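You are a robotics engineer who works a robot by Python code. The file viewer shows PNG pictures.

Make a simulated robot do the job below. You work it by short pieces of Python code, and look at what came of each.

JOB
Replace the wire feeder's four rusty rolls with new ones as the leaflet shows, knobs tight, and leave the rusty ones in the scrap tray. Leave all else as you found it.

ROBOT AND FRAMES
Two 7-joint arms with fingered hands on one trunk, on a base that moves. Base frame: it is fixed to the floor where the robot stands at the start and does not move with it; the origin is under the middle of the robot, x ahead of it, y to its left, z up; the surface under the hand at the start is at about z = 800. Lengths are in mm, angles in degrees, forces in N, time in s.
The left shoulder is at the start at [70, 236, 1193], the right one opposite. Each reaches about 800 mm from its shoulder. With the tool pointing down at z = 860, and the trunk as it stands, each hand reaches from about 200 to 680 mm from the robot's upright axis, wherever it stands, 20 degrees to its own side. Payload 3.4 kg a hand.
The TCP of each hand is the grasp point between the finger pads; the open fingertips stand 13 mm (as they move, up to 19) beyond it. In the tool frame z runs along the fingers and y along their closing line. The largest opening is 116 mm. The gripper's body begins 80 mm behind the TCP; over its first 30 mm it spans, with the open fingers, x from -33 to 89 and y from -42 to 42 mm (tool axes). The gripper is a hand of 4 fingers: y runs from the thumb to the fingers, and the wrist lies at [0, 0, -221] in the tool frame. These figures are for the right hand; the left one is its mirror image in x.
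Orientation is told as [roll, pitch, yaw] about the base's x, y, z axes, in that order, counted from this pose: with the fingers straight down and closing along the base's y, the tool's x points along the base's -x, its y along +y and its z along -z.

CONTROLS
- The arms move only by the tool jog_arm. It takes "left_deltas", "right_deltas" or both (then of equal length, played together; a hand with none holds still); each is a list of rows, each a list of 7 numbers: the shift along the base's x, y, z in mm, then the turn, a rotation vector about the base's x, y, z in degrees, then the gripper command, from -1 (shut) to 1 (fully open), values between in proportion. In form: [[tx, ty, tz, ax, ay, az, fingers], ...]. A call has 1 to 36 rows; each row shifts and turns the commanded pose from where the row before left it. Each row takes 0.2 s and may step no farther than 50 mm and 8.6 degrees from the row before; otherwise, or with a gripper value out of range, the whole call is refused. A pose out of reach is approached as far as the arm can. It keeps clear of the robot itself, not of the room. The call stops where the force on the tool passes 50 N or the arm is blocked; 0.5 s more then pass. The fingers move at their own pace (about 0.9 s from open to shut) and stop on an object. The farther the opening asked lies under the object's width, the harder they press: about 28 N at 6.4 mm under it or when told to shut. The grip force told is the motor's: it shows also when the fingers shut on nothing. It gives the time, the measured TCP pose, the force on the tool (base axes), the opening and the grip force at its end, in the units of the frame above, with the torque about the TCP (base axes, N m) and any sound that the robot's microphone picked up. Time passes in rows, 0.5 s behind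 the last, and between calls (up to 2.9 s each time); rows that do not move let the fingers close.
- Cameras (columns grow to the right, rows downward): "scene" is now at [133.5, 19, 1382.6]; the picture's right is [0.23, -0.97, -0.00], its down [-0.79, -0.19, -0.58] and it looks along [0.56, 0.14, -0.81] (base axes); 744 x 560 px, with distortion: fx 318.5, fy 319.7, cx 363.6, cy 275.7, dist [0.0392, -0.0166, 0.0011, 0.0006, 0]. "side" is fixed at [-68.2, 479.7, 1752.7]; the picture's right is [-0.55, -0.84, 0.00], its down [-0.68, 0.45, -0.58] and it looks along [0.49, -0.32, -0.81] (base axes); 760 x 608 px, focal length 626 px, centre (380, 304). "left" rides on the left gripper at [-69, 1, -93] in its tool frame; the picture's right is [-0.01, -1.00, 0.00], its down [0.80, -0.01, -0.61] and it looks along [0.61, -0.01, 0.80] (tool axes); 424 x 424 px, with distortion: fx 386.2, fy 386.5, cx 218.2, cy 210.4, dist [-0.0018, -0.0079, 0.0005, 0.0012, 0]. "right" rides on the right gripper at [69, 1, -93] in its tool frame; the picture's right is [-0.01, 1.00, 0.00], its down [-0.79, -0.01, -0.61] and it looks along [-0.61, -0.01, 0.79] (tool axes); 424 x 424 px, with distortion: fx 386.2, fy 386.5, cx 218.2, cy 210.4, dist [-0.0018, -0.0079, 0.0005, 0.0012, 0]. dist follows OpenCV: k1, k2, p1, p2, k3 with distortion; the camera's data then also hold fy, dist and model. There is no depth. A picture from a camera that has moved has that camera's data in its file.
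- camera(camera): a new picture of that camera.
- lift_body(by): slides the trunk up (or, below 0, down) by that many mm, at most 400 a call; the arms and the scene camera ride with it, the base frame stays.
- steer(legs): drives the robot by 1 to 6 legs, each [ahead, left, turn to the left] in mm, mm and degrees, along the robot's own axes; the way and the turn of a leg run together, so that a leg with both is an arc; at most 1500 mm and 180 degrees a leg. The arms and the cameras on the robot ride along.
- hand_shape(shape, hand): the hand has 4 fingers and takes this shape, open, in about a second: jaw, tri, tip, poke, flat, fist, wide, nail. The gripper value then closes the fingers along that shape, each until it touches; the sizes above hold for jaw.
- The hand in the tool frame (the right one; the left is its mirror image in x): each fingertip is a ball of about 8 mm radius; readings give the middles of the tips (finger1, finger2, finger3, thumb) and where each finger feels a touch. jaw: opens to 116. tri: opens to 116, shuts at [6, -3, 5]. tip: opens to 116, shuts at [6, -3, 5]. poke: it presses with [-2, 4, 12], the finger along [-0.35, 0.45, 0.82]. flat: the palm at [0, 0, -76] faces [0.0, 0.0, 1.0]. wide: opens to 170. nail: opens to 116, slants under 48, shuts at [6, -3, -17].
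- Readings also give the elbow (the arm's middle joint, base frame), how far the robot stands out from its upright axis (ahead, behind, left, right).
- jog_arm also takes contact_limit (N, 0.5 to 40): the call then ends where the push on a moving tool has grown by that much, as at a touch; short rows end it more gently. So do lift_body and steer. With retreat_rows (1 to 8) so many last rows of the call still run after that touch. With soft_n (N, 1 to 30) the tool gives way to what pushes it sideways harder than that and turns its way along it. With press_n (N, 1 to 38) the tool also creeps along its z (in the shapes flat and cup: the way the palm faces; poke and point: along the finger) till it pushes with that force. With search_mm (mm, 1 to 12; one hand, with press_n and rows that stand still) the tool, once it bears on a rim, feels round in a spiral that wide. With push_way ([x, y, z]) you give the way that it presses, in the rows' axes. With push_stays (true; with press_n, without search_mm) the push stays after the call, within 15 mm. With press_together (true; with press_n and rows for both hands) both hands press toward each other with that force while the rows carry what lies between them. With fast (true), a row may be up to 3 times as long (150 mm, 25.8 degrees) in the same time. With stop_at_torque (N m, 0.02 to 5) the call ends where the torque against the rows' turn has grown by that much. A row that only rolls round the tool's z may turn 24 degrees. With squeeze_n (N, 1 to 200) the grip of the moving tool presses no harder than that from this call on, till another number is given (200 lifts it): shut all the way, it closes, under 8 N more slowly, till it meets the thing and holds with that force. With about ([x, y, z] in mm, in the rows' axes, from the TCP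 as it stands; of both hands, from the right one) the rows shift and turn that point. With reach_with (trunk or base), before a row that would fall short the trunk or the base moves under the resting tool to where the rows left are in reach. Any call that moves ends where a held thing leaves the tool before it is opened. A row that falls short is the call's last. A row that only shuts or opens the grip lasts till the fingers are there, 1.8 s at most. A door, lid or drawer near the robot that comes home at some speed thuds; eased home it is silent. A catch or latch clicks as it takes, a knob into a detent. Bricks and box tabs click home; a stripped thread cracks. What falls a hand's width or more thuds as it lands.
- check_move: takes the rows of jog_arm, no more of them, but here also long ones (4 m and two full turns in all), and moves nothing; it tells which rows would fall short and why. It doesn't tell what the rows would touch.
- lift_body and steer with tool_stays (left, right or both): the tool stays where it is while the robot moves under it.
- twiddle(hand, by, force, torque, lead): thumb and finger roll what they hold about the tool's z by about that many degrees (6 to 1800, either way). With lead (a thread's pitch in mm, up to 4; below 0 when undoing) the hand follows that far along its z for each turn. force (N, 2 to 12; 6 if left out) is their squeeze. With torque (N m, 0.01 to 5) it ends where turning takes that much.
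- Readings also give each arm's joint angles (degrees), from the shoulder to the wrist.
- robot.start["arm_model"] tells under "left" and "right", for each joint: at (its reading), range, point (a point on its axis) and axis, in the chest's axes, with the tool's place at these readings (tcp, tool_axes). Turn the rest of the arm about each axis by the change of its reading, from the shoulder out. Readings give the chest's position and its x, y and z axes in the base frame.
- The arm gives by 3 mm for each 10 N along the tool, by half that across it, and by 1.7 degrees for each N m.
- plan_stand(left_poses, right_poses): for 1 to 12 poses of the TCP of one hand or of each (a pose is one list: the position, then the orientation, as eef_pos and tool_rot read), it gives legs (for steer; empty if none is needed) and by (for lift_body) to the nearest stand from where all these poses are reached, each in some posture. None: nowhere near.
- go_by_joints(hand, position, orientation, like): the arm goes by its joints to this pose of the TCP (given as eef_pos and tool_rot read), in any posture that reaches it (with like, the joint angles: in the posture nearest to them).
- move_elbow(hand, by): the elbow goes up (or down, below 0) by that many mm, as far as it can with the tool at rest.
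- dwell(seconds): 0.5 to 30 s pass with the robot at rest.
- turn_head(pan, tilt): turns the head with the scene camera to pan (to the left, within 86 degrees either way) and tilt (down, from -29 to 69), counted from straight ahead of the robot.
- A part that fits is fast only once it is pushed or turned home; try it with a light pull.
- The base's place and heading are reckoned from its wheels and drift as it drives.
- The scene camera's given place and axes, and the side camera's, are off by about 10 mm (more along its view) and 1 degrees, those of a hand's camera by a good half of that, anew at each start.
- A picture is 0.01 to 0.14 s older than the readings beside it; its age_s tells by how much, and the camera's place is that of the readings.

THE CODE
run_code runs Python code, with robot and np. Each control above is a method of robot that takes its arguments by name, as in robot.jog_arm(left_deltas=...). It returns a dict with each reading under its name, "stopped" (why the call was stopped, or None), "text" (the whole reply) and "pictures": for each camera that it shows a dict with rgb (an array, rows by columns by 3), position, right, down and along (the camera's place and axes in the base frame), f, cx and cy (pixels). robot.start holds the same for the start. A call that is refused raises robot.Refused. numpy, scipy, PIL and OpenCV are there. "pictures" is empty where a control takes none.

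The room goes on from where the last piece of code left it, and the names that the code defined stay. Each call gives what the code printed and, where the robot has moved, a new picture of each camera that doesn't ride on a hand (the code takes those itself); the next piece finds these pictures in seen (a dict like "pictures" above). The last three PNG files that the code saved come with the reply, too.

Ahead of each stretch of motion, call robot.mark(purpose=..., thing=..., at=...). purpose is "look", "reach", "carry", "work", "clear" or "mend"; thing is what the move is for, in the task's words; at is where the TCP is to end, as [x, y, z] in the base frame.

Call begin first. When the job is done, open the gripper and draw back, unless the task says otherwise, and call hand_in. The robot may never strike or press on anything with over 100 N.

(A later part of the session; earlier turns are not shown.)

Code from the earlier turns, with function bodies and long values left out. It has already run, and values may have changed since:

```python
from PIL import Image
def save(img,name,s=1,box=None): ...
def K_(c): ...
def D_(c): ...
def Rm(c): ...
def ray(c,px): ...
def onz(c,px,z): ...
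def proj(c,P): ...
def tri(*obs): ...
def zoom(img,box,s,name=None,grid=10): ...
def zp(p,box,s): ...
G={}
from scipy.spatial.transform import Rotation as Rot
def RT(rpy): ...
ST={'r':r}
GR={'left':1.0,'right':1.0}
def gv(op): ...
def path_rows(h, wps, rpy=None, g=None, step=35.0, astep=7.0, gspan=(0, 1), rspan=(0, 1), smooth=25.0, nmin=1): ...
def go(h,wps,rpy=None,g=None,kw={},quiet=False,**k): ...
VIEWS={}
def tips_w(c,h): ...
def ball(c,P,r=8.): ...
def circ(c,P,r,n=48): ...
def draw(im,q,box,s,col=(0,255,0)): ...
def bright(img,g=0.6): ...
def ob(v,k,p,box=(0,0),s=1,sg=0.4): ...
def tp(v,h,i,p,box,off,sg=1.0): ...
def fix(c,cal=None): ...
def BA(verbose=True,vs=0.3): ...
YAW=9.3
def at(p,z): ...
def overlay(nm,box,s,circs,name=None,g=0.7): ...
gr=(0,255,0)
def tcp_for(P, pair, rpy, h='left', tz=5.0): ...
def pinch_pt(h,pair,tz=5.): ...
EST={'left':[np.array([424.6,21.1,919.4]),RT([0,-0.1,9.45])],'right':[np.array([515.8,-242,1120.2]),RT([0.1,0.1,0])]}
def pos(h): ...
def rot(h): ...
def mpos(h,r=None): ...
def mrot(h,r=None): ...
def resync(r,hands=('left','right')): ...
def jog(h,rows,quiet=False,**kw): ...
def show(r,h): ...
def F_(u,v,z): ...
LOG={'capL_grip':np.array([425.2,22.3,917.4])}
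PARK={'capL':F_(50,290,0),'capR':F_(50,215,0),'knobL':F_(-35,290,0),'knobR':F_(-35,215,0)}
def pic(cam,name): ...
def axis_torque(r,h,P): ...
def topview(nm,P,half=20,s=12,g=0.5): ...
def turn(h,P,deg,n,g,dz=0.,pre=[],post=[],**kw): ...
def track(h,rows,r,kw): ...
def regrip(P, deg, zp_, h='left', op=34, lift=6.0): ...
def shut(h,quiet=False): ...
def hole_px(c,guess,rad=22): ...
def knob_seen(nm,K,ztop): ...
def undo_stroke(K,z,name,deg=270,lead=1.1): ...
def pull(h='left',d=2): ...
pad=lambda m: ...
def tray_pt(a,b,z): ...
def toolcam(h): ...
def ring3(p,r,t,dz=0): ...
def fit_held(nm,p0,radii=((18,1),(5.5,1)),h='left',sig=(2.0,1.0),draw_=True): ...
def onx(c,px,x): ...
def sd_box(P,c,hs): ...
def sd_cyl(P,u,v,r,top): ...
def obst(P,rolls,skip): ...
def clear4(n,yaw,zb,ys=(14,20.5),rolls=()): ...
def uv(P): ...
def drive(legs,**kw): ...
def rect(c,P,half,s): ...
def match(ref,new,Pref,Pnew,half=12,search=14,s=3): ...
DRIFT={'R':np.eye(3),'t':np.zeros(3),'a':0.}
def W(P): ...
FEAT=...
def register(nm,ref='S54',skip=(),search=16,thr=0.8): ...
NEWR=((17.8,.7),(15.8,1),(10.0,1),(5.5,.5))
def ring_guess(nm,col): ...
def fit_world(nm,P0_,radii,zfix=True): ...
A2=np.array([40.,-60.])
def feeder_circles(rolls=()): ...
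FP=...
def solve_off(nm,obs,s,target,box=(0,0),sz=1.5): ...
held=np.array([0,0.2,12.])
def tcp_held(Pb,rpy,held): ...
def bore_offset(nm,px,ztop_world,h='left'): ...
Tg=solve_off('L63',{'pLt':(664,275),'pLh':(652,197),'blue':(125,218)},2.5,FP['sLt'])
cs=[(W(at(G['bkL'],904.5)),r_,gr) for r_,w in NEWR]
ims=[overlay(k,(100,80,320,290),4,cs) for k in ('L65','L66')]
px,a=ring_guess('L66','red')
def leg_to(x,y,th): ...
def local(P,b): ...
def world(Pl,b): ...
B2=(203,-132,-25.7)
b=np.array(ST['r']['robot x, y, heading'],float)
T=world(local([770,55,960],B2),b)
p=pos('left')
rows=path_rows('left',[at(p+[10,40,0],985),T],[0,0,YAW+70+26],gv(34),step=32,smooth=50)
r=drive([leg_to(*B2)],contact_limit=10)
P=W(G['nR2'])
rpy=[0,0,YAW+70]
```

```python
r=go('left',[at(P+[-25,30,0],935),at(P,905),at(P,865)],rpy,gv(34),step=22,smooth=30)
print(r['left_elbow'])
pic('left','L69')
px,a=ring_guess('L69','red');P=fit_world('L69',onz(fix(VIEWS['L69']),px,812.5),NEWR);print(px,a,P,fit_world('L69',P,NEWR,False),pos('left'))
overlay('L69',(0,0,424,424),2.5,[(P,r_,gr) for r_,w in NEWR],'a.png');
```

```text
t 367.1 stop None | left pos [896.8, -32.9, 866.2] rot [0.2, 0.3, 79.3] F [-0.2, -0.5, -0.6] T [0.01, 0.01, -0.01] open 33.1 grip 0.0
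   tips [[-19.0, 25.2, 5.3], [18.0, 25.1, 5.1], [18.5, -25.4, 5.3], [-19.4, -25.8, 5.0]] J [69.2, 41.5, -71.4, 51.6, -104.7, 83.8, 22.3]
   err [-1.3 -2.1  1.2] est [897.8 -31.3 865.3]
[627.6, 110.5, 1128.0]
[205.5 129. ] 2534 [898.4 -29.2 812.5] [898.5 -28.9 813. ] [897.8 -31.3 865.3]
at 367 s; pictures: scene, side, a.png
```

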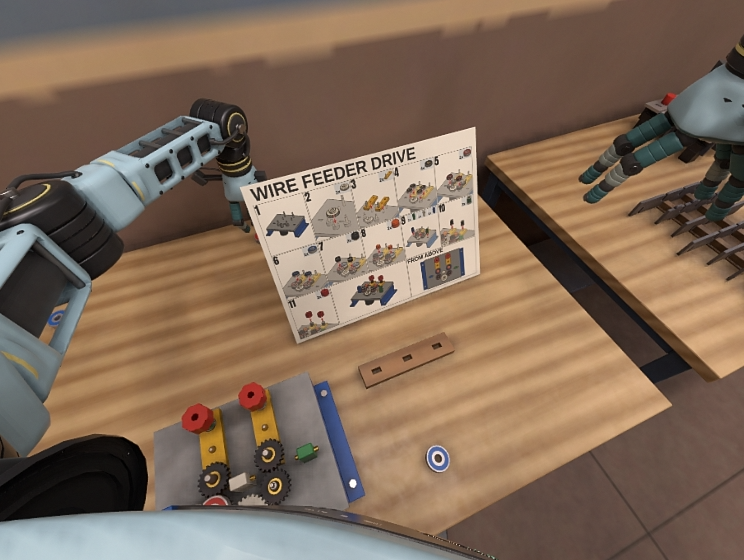

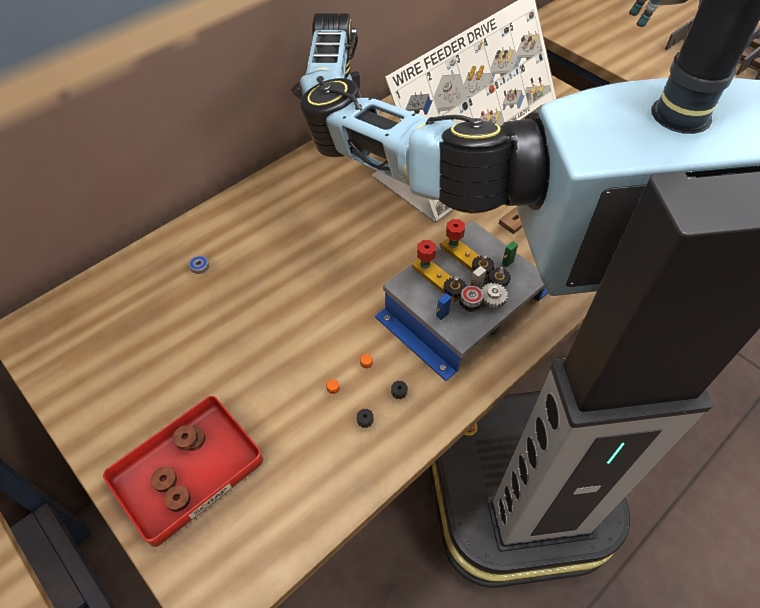

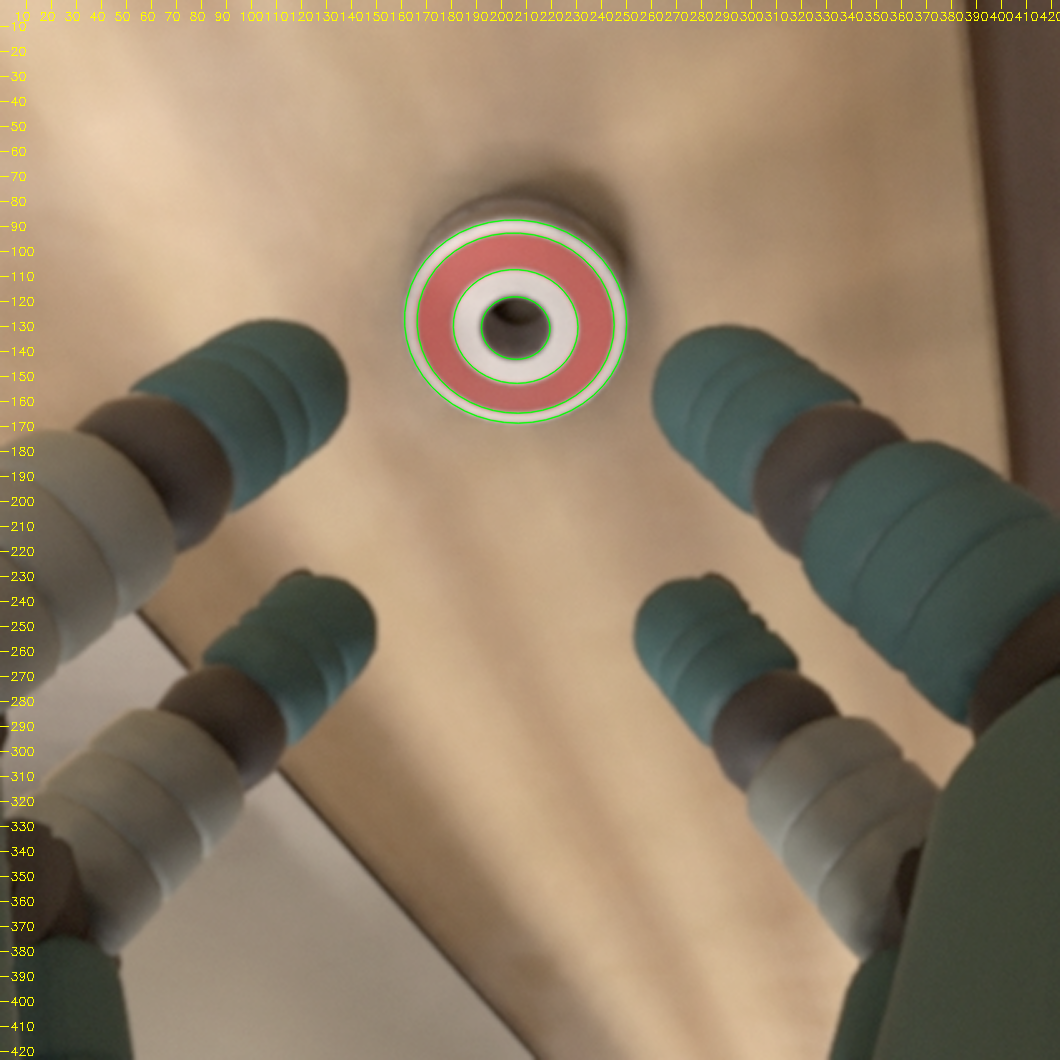

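```python
def pick_roll(h,P,rpy,name):
    rows=path_rows(h,[at(P,826)],rpy,step=14)
    r=jog(h,rows,quiet=True);assert not r['stopped']
    r=jog(h,[[0,0,-3,0,0,0,GR[h]]]*2+[[0,0,-1.5,0,0,0,GR[h]]]*6,contact_limit=3)
    assert pos(h)[2]<816.5
    r=jog(h,[[0,0,0,0,0,0,-1]]*3,squeeze_n=12)
    return r
r=pick_roll('left',P,rpy,'nR2')
robot.mark(purpose='carry',thing='second new red roll',at=[381,-59,913])
r=jog('left',[[0,0,4,0,0,0,-1],[0,0,10,0,0,0,-1],[0,0,16,0,0,0,-1]]);print(r['left_elbow'])
pic('left','L70')
p_,im=fit_held('L70',[0,0,0.3,0,0],radii=NEWR,sig=(1.8,1.));print(p_);save(VIEWS['L70']['rgb'],'b.png',2)
```

```text
t 370.7 stop stopped in row 8 (left hand): the force on the tool changed by as much as was asked; the commanded pose now lies on the row's line, as far along as the tool got | left pos [899.0, -29.2, 813.8] rot [0.2, 0.2, 79.1] F [0.4, 0.5, 0.0] T [-0.05, -0.01, 0.03] open 34.1 grip 0.0
   tips [[-19.0, 25.2, 5.3], [18.0, 25.1, 5.1], [18.5, -25.4, 5.3], [-19.4, -25.8, 5.0]] J [65.6, 37.1, -72.1, 42.9, -105.0, 77.5, 18.3]
   > stopped in row 8 (left hand): the force on the tool changed by as much as was asked; the commanded pose now lies on the row's line, as far along as the tool got
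   err [ 0.6 -0.   2.8] est [898.5 -29.2 813.8]
t 371.9 stop None | left pos [898.8, -29.0, 813.7] rot [0.2, 0.2, 79.1] F [0.5, -0.1, -0.3] T [-0.03, -0.03, -0.01] open 14.6 grip 8.6
   tips [[-18.3, 12.7, 4.6], [18.2, 15.9, 4.8], [18.2, -15.9, 4.4], [-19.0, -12.6, 4.8]] J [65.6, 37.1, -72.1, 42.8, -104.9, 77.5, 18.2]
   > left_mean force: [0.08, -0.1, 1.09]
   > left_touch: [[-14.0, 10.0, 4.1], [14.1, 12.3, 5.4], [13.7, -12.9, 5.1], [-13.8, -10.1, 4.2]]
   > right_mean force: [-0.03, 0.36, -0.13]
   err [ 0.3  0.2 -0.1] est [898.6 -29.1 813.8]
t 373.1 stop None | left pos [898.7, -28.8, 843.1] rot [0.2, 0.2, 79.1] F [-0.2, 0.0, -0.2] T [0.02, -0.02, 0.01] open 14.6 grip 11.7
   tips [[-19.7, 11.8, 2.2], [19.2, 15.4, 3.4], [18.9, -14.1, 4.2], [-20.4, -10.5, 3.4]] J [67.6, 40.1, -71.8, 48.2, -104.8, 81.0, 20.4]
   > left_touch: [[-14.6, 9.1, 2.7], [13.5, 12.6, 4.1], [13.9, -11.3, 3.8], [-14.9, -9.0, 2.9]]
   err [ 0.1  0.3 -0.7] est [898.6 -29.  843.6]
[628.5, 105.5, 1119.2]
[ 0.5 -0.1  0.5 -0.4 -1.2]
at 373 s; pictures: scene, side, b.png
```

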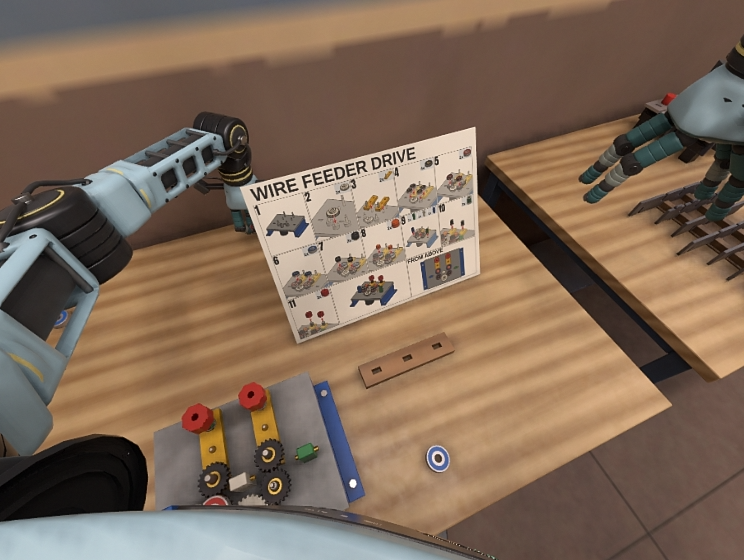

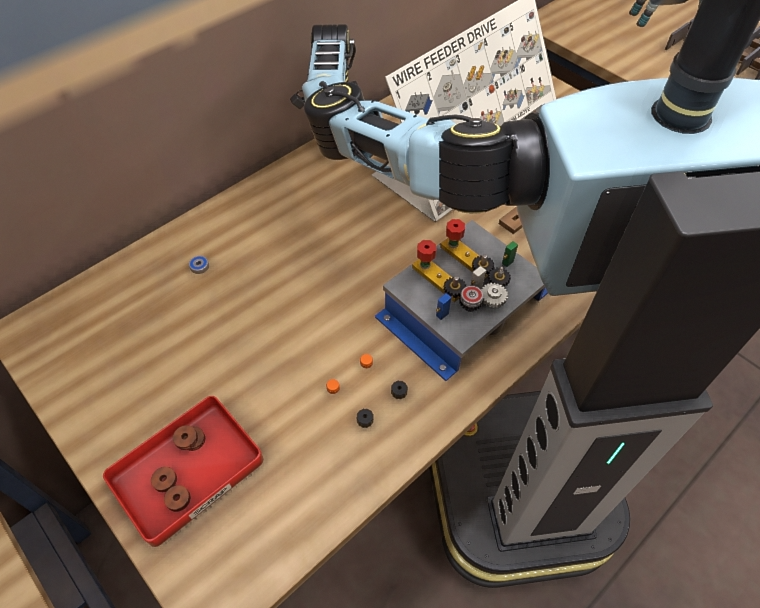

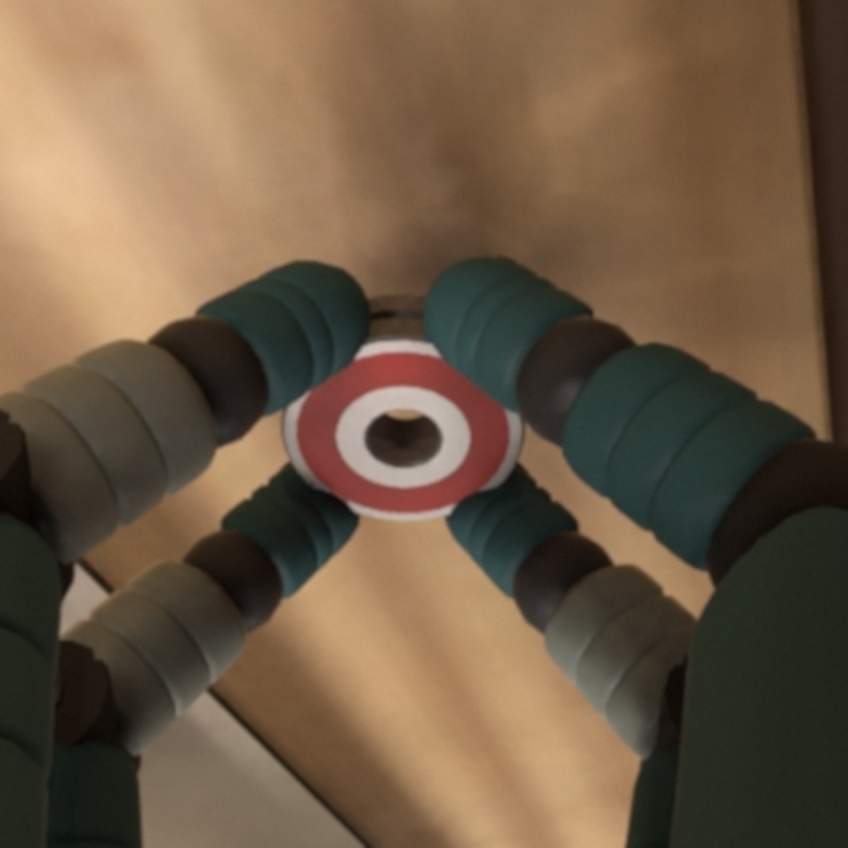

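```python
import inspect
import dis
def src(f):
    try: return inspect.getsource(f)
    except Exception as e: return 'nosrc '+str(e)
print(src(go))
print({k:v for k,v in LOG.items()})
print('FP',FP); print('DRIFT',DRIFT); print('G',G); print('PARK',PARK); print('EST',EST); print('GR',GR)
print('FEAT',FEAT); print('A2',A2,'B2',B2,'held',held,'Tg',Tg)
print(list(VIEWS.keys()))
```

```text
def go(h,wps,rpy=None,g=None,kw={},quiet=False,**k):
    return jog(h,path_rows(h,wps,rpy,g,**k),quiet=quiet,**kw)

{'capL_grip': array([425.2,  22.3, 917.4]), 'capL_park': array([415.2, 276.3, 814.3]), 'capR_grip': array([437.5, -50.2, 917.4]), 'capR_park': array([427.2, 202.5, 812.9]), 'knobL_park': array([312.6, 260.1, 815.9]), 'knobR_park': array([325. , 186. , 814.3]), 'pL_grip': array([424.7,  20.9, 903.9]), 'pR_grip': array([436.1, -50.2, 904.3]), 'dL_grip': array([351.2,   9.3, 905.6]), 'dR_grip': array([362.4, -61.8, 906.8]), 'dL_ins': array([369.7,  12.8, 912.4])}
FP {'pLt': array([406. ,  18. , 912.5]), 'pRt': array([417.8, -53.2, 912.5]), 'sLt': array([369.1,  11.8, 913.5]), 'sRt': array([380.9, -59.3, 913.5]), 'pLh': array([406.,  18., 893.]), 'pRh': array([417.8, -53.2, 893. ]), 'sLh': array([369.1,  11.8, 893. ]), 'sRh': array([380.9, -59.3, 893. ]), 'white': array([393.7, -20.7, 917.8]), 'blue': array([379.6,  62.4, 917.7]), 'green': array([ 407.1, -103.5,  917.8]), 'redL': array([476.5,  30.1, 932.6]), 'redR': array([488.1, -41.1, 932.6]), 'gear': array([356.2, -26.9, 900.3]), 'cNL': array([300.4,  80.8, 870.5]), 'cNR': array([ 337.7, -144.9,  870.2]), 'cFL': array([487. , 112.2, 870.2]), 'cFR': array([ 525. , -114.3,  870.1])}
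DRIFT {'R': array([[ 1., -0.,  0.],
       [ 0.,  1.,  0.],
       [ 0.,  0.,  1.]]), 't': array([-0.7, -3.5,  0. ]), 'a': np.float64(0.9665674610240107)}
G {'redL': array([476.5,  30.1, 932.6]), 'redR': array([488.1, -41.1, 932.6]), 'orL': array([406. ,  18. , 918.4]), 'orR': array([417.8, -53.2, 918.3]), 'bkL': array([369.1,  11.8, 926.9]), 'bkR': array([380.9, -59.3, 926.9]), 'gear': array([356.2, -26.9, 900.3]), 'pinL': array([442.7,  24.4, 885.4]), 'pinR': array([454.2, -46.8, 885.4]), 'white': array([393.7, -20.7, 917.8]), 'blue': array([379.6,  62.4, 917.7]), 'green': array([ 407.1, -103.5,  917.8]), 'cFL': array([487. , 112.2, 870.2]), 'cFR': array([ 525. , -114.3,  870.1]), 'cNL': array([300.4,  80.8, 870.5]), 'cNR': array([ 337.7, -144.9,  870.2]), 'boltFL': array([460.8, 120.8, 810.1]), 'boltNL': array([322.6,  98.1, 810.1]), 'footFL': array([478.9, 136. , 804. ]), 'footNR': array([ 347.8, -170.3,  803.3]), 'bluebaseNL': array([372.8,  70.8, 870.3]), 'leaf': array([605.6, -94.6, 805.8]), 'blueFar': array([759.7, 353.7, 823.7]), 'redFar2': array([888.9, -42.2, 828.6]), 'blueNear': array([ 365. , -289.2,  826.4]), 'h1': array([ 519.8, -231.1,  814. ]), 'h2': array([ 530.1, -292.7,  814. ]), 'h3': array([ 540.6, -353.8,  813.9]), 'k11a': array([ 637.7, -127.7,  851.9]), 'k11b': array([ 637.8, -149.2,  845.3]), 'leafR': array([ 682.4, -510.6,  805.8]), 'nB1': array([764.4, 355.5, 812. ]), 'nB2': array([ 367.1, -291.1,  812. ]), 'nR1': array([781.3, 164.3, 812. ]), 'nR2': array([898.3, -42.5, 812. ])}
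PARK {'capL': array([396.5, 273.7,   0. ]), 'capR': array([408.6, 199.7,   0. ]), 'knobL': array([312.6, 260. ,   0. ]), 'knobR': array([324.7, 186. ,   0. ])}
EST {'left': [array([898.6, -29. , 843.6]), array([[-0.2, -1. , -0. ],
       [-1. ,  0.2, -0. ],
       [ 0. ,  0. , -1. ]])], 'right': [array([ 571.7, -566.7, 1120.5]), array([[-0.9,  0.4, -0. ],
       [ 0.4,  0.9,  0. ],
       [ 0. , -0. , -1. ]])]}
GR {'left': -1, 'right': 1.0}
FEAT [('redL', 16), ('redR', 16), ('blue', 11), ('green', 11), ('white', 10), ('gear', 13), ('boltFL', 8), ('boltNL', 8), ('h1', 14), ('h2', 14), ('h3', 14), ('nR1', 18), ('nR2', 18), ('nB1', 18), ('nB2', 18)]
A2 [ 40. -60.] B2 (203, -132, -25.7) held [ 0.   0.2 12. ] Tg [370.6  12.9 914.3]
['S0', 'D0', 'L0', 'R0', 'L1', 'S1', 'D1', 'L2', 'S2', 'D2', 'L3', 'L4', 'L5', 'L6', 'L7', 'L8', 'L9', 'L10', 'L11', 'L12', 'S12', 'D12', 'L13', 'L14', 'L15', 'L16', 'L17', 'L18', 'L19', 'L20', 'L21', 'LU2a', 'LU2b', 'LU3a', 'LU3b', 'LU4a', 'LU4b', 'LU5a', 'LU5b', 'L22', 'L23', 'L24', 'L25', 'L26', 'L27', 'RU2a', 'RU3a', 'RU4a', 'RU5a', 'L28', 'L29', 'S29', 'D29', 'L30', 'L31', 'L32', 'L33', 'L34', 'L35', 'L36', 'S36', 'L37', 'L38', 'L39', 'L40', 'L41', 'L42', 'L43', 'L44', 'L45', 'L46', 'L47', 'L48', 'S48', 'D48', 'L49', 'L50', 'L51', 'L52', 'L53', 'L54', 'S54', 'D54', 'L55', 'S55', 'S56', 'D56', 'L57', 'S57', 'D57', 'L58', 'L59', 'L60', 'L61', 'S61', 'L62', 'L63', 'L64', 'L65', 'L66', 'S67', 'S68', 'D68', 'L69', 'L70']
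at 373 s; pictures: none, as the robot has not moved
```

```python
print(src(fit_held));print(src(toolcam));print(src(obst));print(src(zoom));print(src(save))
c=pic('scene','S71');d=pic('side','D71');l=pic('left','L71')
save(c['rgb'],'a.png',2);save(d['rgb'],'b.png',2);save(l['rgb'],'c.png',2)
print(ST['r']['text'])
```

```text
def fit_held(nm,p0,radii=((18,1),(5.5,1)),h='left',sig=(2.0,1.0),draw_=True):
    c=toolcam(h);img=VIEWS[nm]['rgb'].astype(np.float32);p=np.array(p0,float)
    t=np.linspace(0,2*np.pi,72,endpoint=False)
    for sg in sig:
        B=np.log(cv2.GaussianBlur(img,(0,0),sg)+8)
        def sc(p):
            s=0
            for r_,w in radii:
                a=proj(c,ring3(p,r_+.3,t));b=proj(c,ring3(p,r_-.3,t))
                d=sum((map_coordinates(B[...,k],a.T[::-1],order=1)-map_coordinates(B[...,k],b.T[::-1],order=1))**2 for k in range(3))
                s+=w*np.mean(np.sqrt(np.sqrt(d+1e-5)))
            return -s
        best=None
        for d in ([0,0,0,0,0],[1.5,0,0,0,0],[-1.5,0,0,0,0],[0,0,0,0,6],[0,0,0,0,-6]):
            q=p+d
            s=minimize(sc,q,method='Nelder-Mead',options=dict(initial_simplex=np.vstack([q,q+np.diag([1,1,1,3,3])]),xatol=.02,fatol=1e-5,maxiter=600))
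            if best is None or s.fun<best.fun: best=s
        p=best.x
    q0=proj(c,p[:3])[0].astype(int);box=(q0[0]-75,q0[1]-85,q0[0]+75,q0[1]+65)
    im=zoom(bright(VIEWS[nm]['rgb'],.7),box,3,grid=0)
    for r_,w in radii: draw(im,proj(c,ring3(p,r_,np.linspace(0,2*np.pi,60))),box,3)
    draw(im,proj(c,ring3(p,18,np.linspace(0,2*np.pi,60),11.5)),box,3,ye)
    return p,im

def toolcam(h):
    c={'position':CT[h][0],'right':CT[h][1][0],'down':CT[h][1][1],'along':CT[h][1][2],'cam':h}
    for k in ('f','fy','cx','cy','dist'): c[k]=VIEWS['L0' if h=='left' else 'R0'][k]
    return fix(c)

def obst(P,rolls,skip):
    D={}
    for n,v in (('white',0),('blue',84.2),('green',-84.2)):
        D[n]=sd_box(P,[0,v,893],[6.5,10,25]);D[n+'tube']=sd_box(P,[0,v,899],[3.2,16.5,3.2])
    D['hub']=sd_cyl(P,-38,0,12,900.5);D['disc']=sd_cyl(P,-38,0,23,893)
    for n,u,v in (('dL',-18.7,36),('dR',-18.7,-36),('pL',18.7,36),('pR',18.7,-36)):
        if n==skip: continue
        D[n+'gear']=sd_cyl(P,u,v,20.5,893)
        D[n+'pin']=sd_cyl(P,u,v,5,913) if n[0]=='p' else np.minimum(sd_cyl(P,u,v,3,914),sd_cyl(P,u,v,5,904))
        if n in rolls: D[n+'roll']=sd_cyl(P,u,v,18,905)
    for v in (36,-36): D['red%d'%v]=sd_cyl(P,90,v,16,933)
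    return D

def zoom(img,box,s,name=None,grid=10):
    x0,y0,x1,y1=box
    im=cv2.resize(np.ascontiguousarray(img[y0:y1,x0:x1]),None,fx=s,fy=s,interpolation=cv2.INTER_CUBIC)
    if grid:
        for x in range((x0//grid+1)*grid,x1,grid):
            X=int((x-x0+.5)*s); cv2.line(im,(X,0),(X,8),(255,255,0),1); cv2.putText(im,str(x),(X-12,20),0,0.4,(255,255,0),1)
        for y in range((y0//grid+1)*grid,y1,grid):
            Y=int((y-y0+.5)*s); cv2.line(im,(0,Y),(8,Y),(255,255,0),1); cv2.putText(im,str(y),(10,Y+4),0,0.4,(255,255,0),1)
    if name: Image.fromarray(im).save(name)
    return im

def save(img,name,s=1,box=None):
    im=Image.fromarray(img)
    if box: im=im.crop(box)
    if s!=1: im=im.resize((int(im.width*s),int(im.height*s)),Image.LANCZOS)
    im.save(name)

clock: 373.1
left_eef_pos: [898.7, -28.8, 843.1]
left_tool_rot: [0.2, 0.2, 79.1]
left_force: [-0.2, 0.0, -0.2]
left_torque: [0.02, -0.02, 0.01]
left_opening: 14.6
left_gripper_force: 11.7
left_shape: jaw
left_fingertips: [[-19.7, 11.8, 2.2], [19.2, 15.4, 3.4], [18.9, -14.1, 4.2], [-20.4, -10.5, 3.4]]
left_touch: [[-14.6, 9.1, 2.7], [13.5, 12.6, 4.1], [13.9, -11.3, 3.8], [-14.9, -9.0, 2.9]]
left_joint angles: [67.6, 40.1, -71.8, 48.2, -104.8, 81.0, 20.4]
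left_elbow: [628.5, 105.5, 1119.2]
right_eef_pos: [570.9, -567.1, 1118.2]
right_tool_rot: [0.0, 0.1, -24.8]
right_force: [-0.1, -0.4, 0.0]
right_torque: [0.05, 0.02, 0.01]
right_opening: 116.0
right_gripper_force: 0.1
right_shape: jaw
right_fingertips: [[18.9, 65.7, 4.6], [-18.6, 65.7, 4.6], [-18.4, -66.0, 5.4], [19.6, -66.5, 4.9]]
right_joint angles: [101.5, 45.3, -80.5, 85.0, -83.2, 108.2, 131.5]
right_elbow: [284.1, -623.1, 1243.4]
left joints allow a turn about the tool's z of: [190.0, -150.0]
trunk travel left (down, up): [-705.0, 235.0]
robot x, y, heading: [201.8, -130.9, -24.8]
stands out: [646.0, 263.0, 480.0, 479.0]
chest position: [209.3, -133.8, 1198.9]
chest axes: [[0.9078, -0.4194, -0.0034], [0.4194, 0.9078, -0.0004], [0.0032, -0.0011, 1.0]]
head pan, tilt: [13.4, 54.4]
at 373 s; pictures: a.png, b.png, c.png
```

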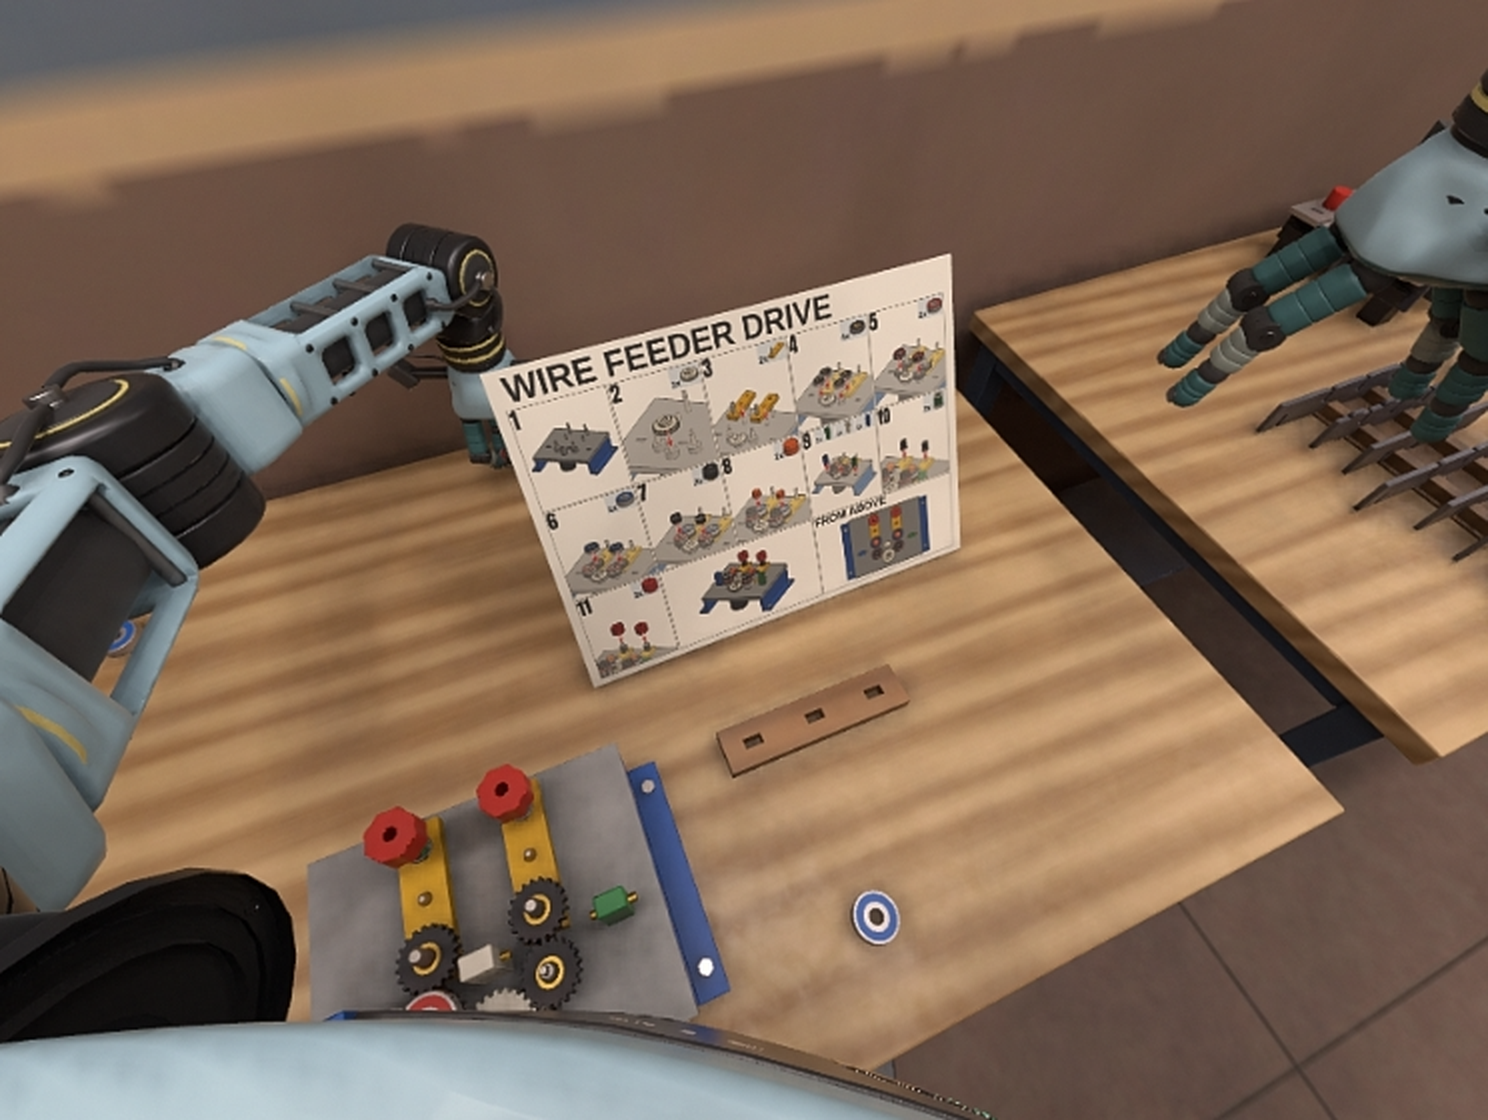

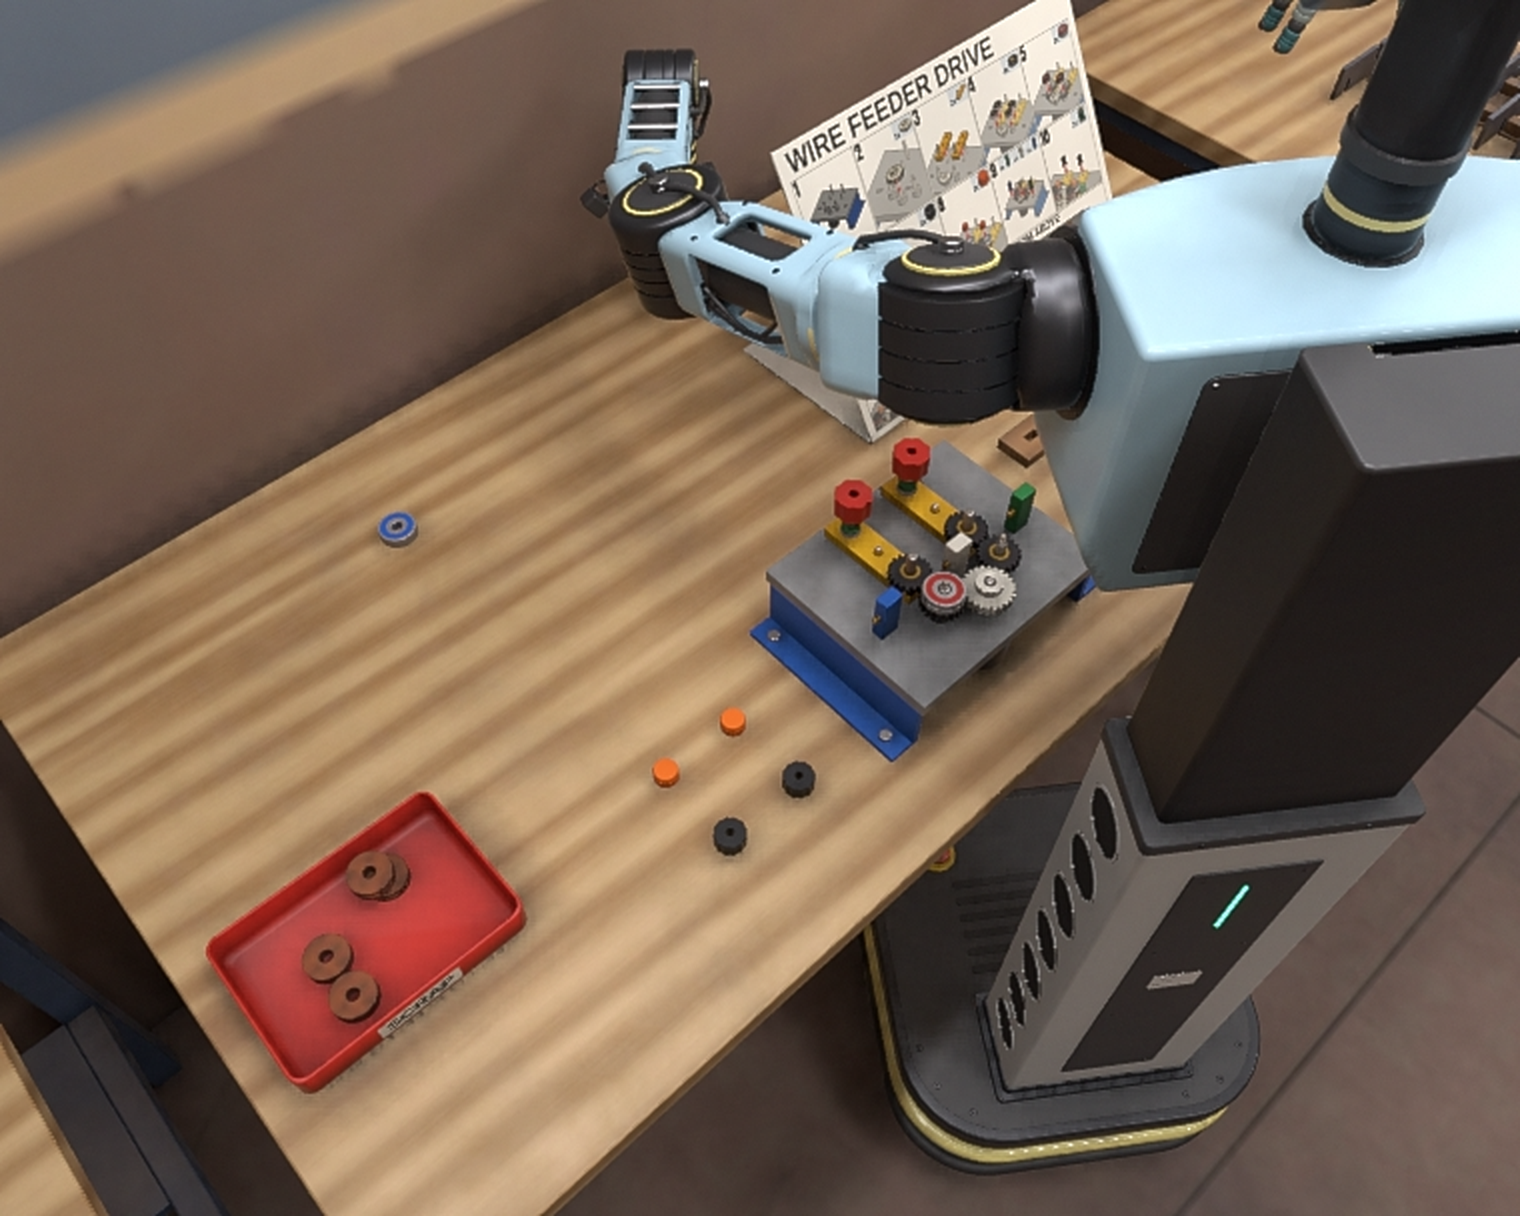

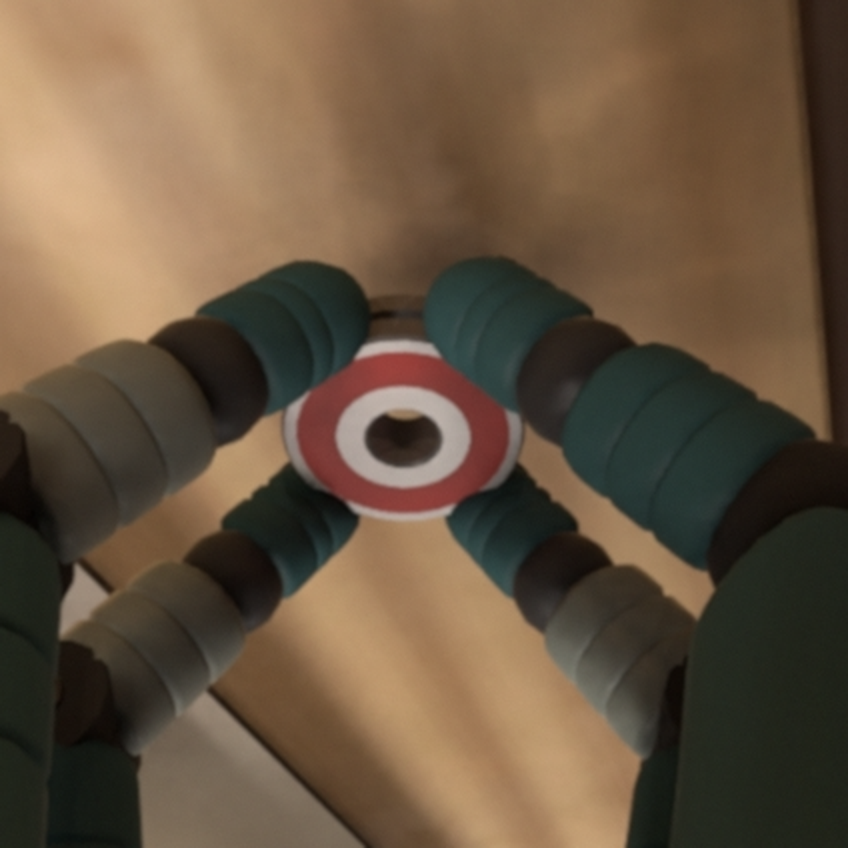

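```python
def chk(h,poses,start=None):
    p,R_=(pos(h),RT(rot(h)));rows=[]
    for P,rpy in poses:
        Rn=RT(rpy);rv=Rot.from_matrix(Rn@R_.T).as_rotvec(degrees=True)
        rows.append([*map(float,np.array(P)-p),*map(float,rv),GR[h]]);p=np.array(P,float);R_=Rn
    r=robot.check_move(**{h+'_deltas':rows});print(r['text'][:900]);return r
Bn=np.array(ST['r']['robot x, y, heading'],float)
def hyp(P,yaw,A): return (world(local(P,A),Bn),[0,0,yaw-A[2]+Bn[2]])
for A in ((40,-100,0),(40,-140,0)):
    print(A)
    chk('left',[((873,0,935),[0,0,79]),((770,60,985),[0,0,70]),((640,70,1000),[0,0,30]),hyp(at(G['bkR'],990),YAW-29,A),hyp(at(G['bkR'],912),YAW-29,A),hyp(at(G['bkR'],960),YAW-29,A),hyp(at(G['nB2'],950),-20,A),hyp(at(G['nB2'],813),-20,A),hyp(at(G['nB2'],950),-20,A),hyp(at(G['orR'],990),YAW+25,A),hyp(at(G['orR'],912),YAW+25,A)])
for n,rl in (('dR',('dL',)),('pR',('dL','dR')),('pL',('dL','dR','pR'))):
    print(n,[(y,clear4(n,y,907.5,rolls=rl)) for y in range(-45,46,5)])
```

```text
(40, -100, 0)
left hand would fall short: row 8 (row 8: the arm would meet the robot's body; short by 32.0 mm and 0.0 degrees; another posture of the arm reaches the last pose; with reach_with the robot looks for a place from which the rows are in reach)
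left fingertips at the last pose, as now bent (base frame): [[581.0, -231.0, 909.0], [543.0, -235.0, 908.0], [548.0, -264.0, 907.0], [586.0, -254.0, 910.0]]
(40, -140, 0)
every row is in reach
left fingertips at the last pose, as now bent (base frame): [[598.0, -195.0, 909.0], [560.0, -198.0, 908.0], [565.0, -228.0, 907.0], [602.0, -217.0, 910.0]]
dR [(-45, (np.float64(-5.1), 'pRpin')), (-40, (np.float64(-3.3), 'pRpin')), (-35, (np.float64(-1.4), 'pRpin')), (-30, (np.float64(-0.1), 'hub')), (-25, (np.float64(-0.6), 'hub')), (-20, (np.float64(-2.1), 'white')), (-15, (np.float64(-3.9), 'white')), (-10, (np.float64(-5.5), 'white')), (-5, (np.float64(-7.3), 'white')), (0, (np.float64(-7.9), 'white')), (5, (np.float64(-9.5), 'white')), (10, (np.float64(-9.6), 'white')), (15, (np.float64(-8.1), 'white')), (20, (np.float64(-6.6), 'white')), (25, (np.float64(-4.9), 'white')), (30, (np.float64(-3.4), 'white')), (35, (np.float64(-2.1), 'white')), (40, (np.float64(-3.3), 'pRpin')), (45, (np.float64(-5.1), 'pRpin'))]
pR [(-45, (np.float64(-5.5), 'dRroll')), (-40, (np.float64(-5.5), 'dRroll')), (-35, (np.float64(-5.5), 'dRroll')), (-30, (np.float64(-5.5), 'dRroll')), (-25, (np.float64(-5.5), 'dRroll')), (-20, (np.float64(-6.6), 'white')), (-15, (np.float64(-8.1), 'white')), (-10, (np.float64(-9.6), 'white')), (-5, (np.float64(-9.5), 'white')), (0, (np.float64(-7.9), 'white')), (5, (np.float64(-7.3), 'white')), (10, (np.float64(-5.5), 'white')), (15, (np.float64(-5.5), 'dRroll')), (20, (np.float64(-5.5), 'dRroll')), (25, (np.float64(-5.5), 'dRroll')), (30, (np.float64(-5.5), 'dRroll')), (35, (np.float64(-5.5), 'dRroll')), (40, (np.float64(-5.5), 'dRroll')), (45, (np.float64(-5.5), 'dRroll'))]
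pL [(-45, (np.float64(-5.5), 'dLroll')), (-40, (np.float64(-5.5), 'dLroll')), (-35, (np.float64(-5.5), 'dLroll')), (-30, (np.float64(-5.5), 'dLroll')), (-25, (np.float64(-5.5), 'dLroll')), (-20, (np.float64(-5.5), 'dLroll')), (-15, (np.float64(-5.5), 'dLroll')), (-10, (np.float64(-5.5), 'white')), (-5, (np.float64(-7.3), 'white')), (0, (np.float64(-7.9), 'white')), (5, (np.float64(-9.5), 'white')), (10, (np.float64(-9.6), 'white')), (15, (np.float64(-8.1), 'white')), (20, (np.float64(-6.6), 'white')), (25, (np.float64(-5.5), 'dLroll')), (30, (np.float64(-5.5), 'dLroll')), (35, (np.float64(-5.5), 'dLroll')), (40, (np.float64(-5.5), 'dLroll')), (45, (np.float64(-5.5), 'dLroll'))]
at 373 s; pictures: scene, side
```

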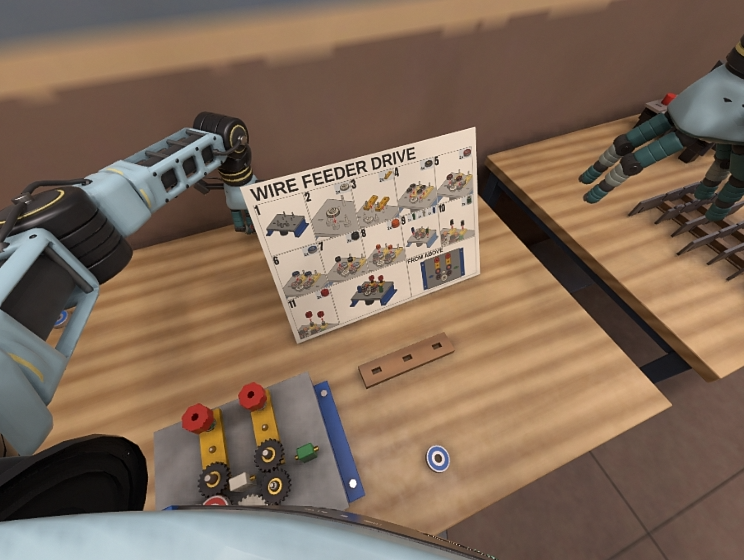

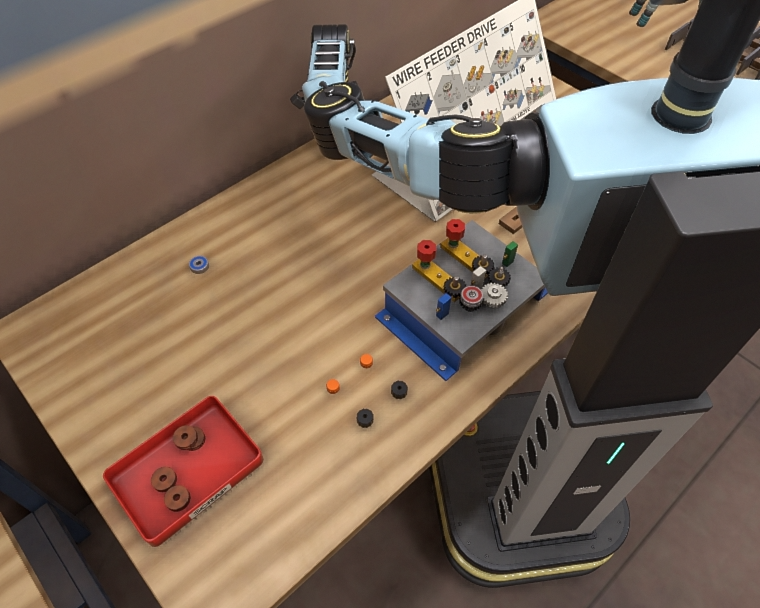

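```python
robot.mark(purpose='carry',thing='second new red roll to the right drive shaft',at=[381,-56,990])
r=go('left',[(873,0,935),(770,60,985),(620,35,1000)],[0,0,20],rspan=(0.5,1),smooth=60,step=38)
assert not r['stopped']
A3=(30,-150,0)
r=drive([leg_to(*A3)])
c=pic('scene','S72');register('S72',skip=('nR1','nR2'))
pic('left','L72');p_,im=fit_held('L72',[0,0.3,0.2,0,0],radii=NEWR,sig=(1.8,1.));print(p_)
save(im,'a.png')
```

```text
t 377.6 stop None | left pos [619.5, 33.6, 1002.2] rot [-0.1, -0.5, 20.0] F [-0.6, 0.0, -0.5] T [0.03, -0.02, -0.01] open 14.6 grip 11.9
   tips [[-19.7, 11.8, 2.2], [19.2, 15.4, 3.4], [18.9, -14.1, 4.2], [-20.4, -10.5, 3.4]] J [66.7, 98.3, -61.8, 140.6, -84.4, 90.5, -2.1]
   > left_touch: [[-13.8, 9.7, 2.4], [13.7, 11.9, 3.5], [14.3, -11.8, 3.6], [-14.5, -9.5, 2.8]]
   err [-0.5 -1.4  2.2] est [ 619.9   34.6 1000.5]
left e [-4.  -3.5  1.1]
right e [-5.6 -3.9  0.6]
base [  33.4 -151.4   -0.5] None chest [34.8, -152.8, 1198.4]
t 379.7 stop None | left pos [342.3, 168.0, 1001.6] rot [-0.3, -0.3, 44.1] F [0.1, -0.2, -1.0] T [0.01, 0.02, 0.0] open 14.6 grip 11.6
   tips [[-19.7, 11.8, 2.2], [18.4, 14.8, 3.8], [18.9, -14.1, 4.2], [-20.4, -10.5, 3.4]] J [66.8, 98.3, -61.8, 140.6, -84.3, 90.5, -2.1]
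   > left_touch: [[-14.1, 9.9, 2.9], [13.6, 11.7, 4.2], [14.1, -11.7, 3.9], [-15.0, -8.1, 2.4]]
drift deg 0.30 at feeder [-0.  -2.6  0. ]
[(('redL', 0.91), [0.3, -0.3]), (('redR', 0.82), [0.2, -0.5]), (('blue', 0.91), [-0.1, -0.7]), (('green', 0.91), [0.5, -1.5]), (('white', 0.93), [0.1, 0.2]), (('gear', 0.88), [0.1, 0.2]), (('h1', 0.99), [-0.1, 0.3]), (('h2', 0.98), [-0.3, 0.3]), (('h3', 0.98), [-0.1, 0.5]), (('nB1', 0.89), [-0.2, -0.0]), (('nB2', 0.95), [-0.1, 0.4])]
[ 0.5 -0.3  0.4 -0.5 -1.2]
at 380 s; pictures: scene, side, a.png
```

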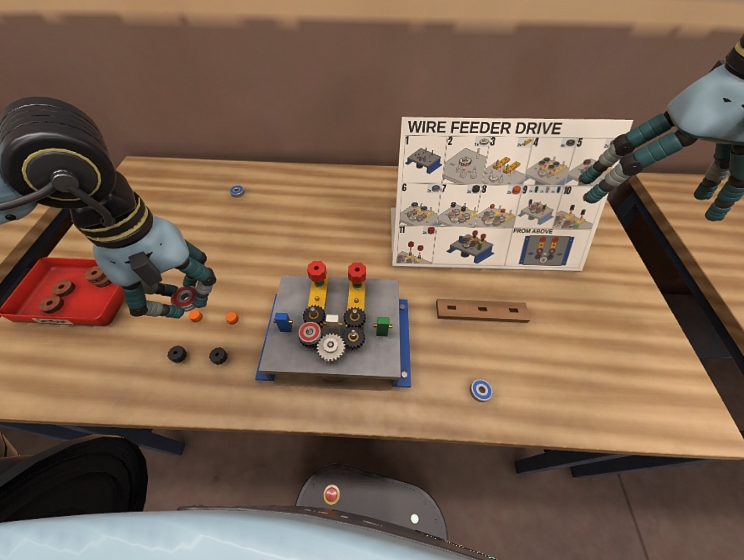

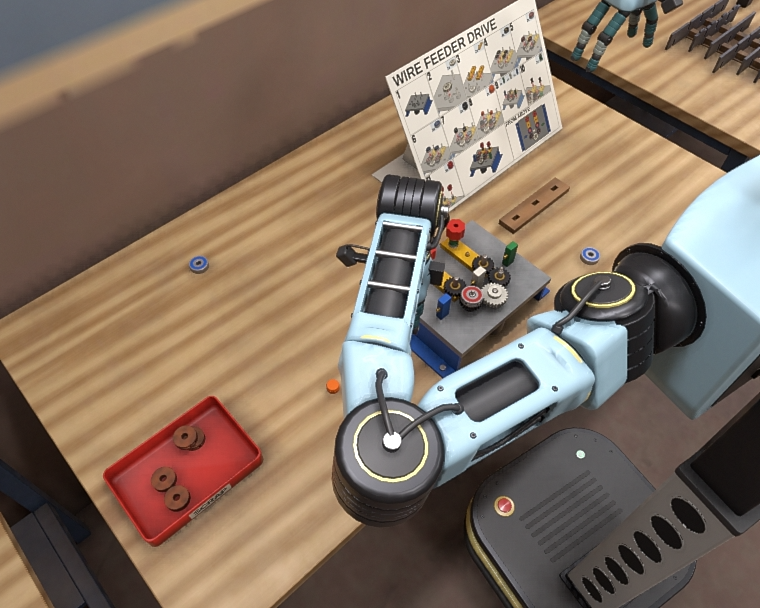

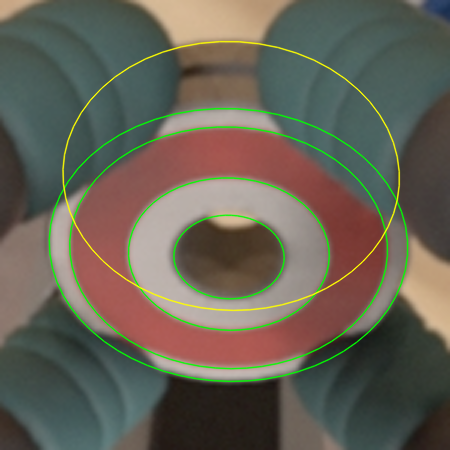

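```python
held=np.array([0.4,-0.2,12.])
rpy=[0,0,YAW-29+DRIFT['a']]
Tg=W(FP['sRt'])
r=go('left',[tcp_held(at(Tg,968),rpy,held)],rpy,step=32)
pic('left','L73')
overlay('L73',(0,0,424,424),3,feeder_circles(),'a.png')
```

```text
t 383.1 stop None | left pos [382.6, -61.6, 978.5] rot [0.1, -0.3, -19.2] F [-0.2, 0.6, -0.5] T [0.02, -0.02, -0.02] open 14.6 grip 12.6
   tips [[-18.6, 11.4, 2.3], [18.4, 14.8, 3.8], [19.3, -14.7, 4.1], [-20.4, -10.5, 3.4]] J [74.7, 39.8, -74.4, 127.3, -96.5, 101.4, -23.4]
   > left_touch: [[-14.3, 8.7, 2.8], [14.1, 12.0, 3.9], [14.5, -12.2, 4.4], [-14.8, -8.9, 3.1]]
   err [ 1.   0.3 -1.5] est [381.8 -61.8 979.6]
at 383 s; pictures: scene, side, a.png
```

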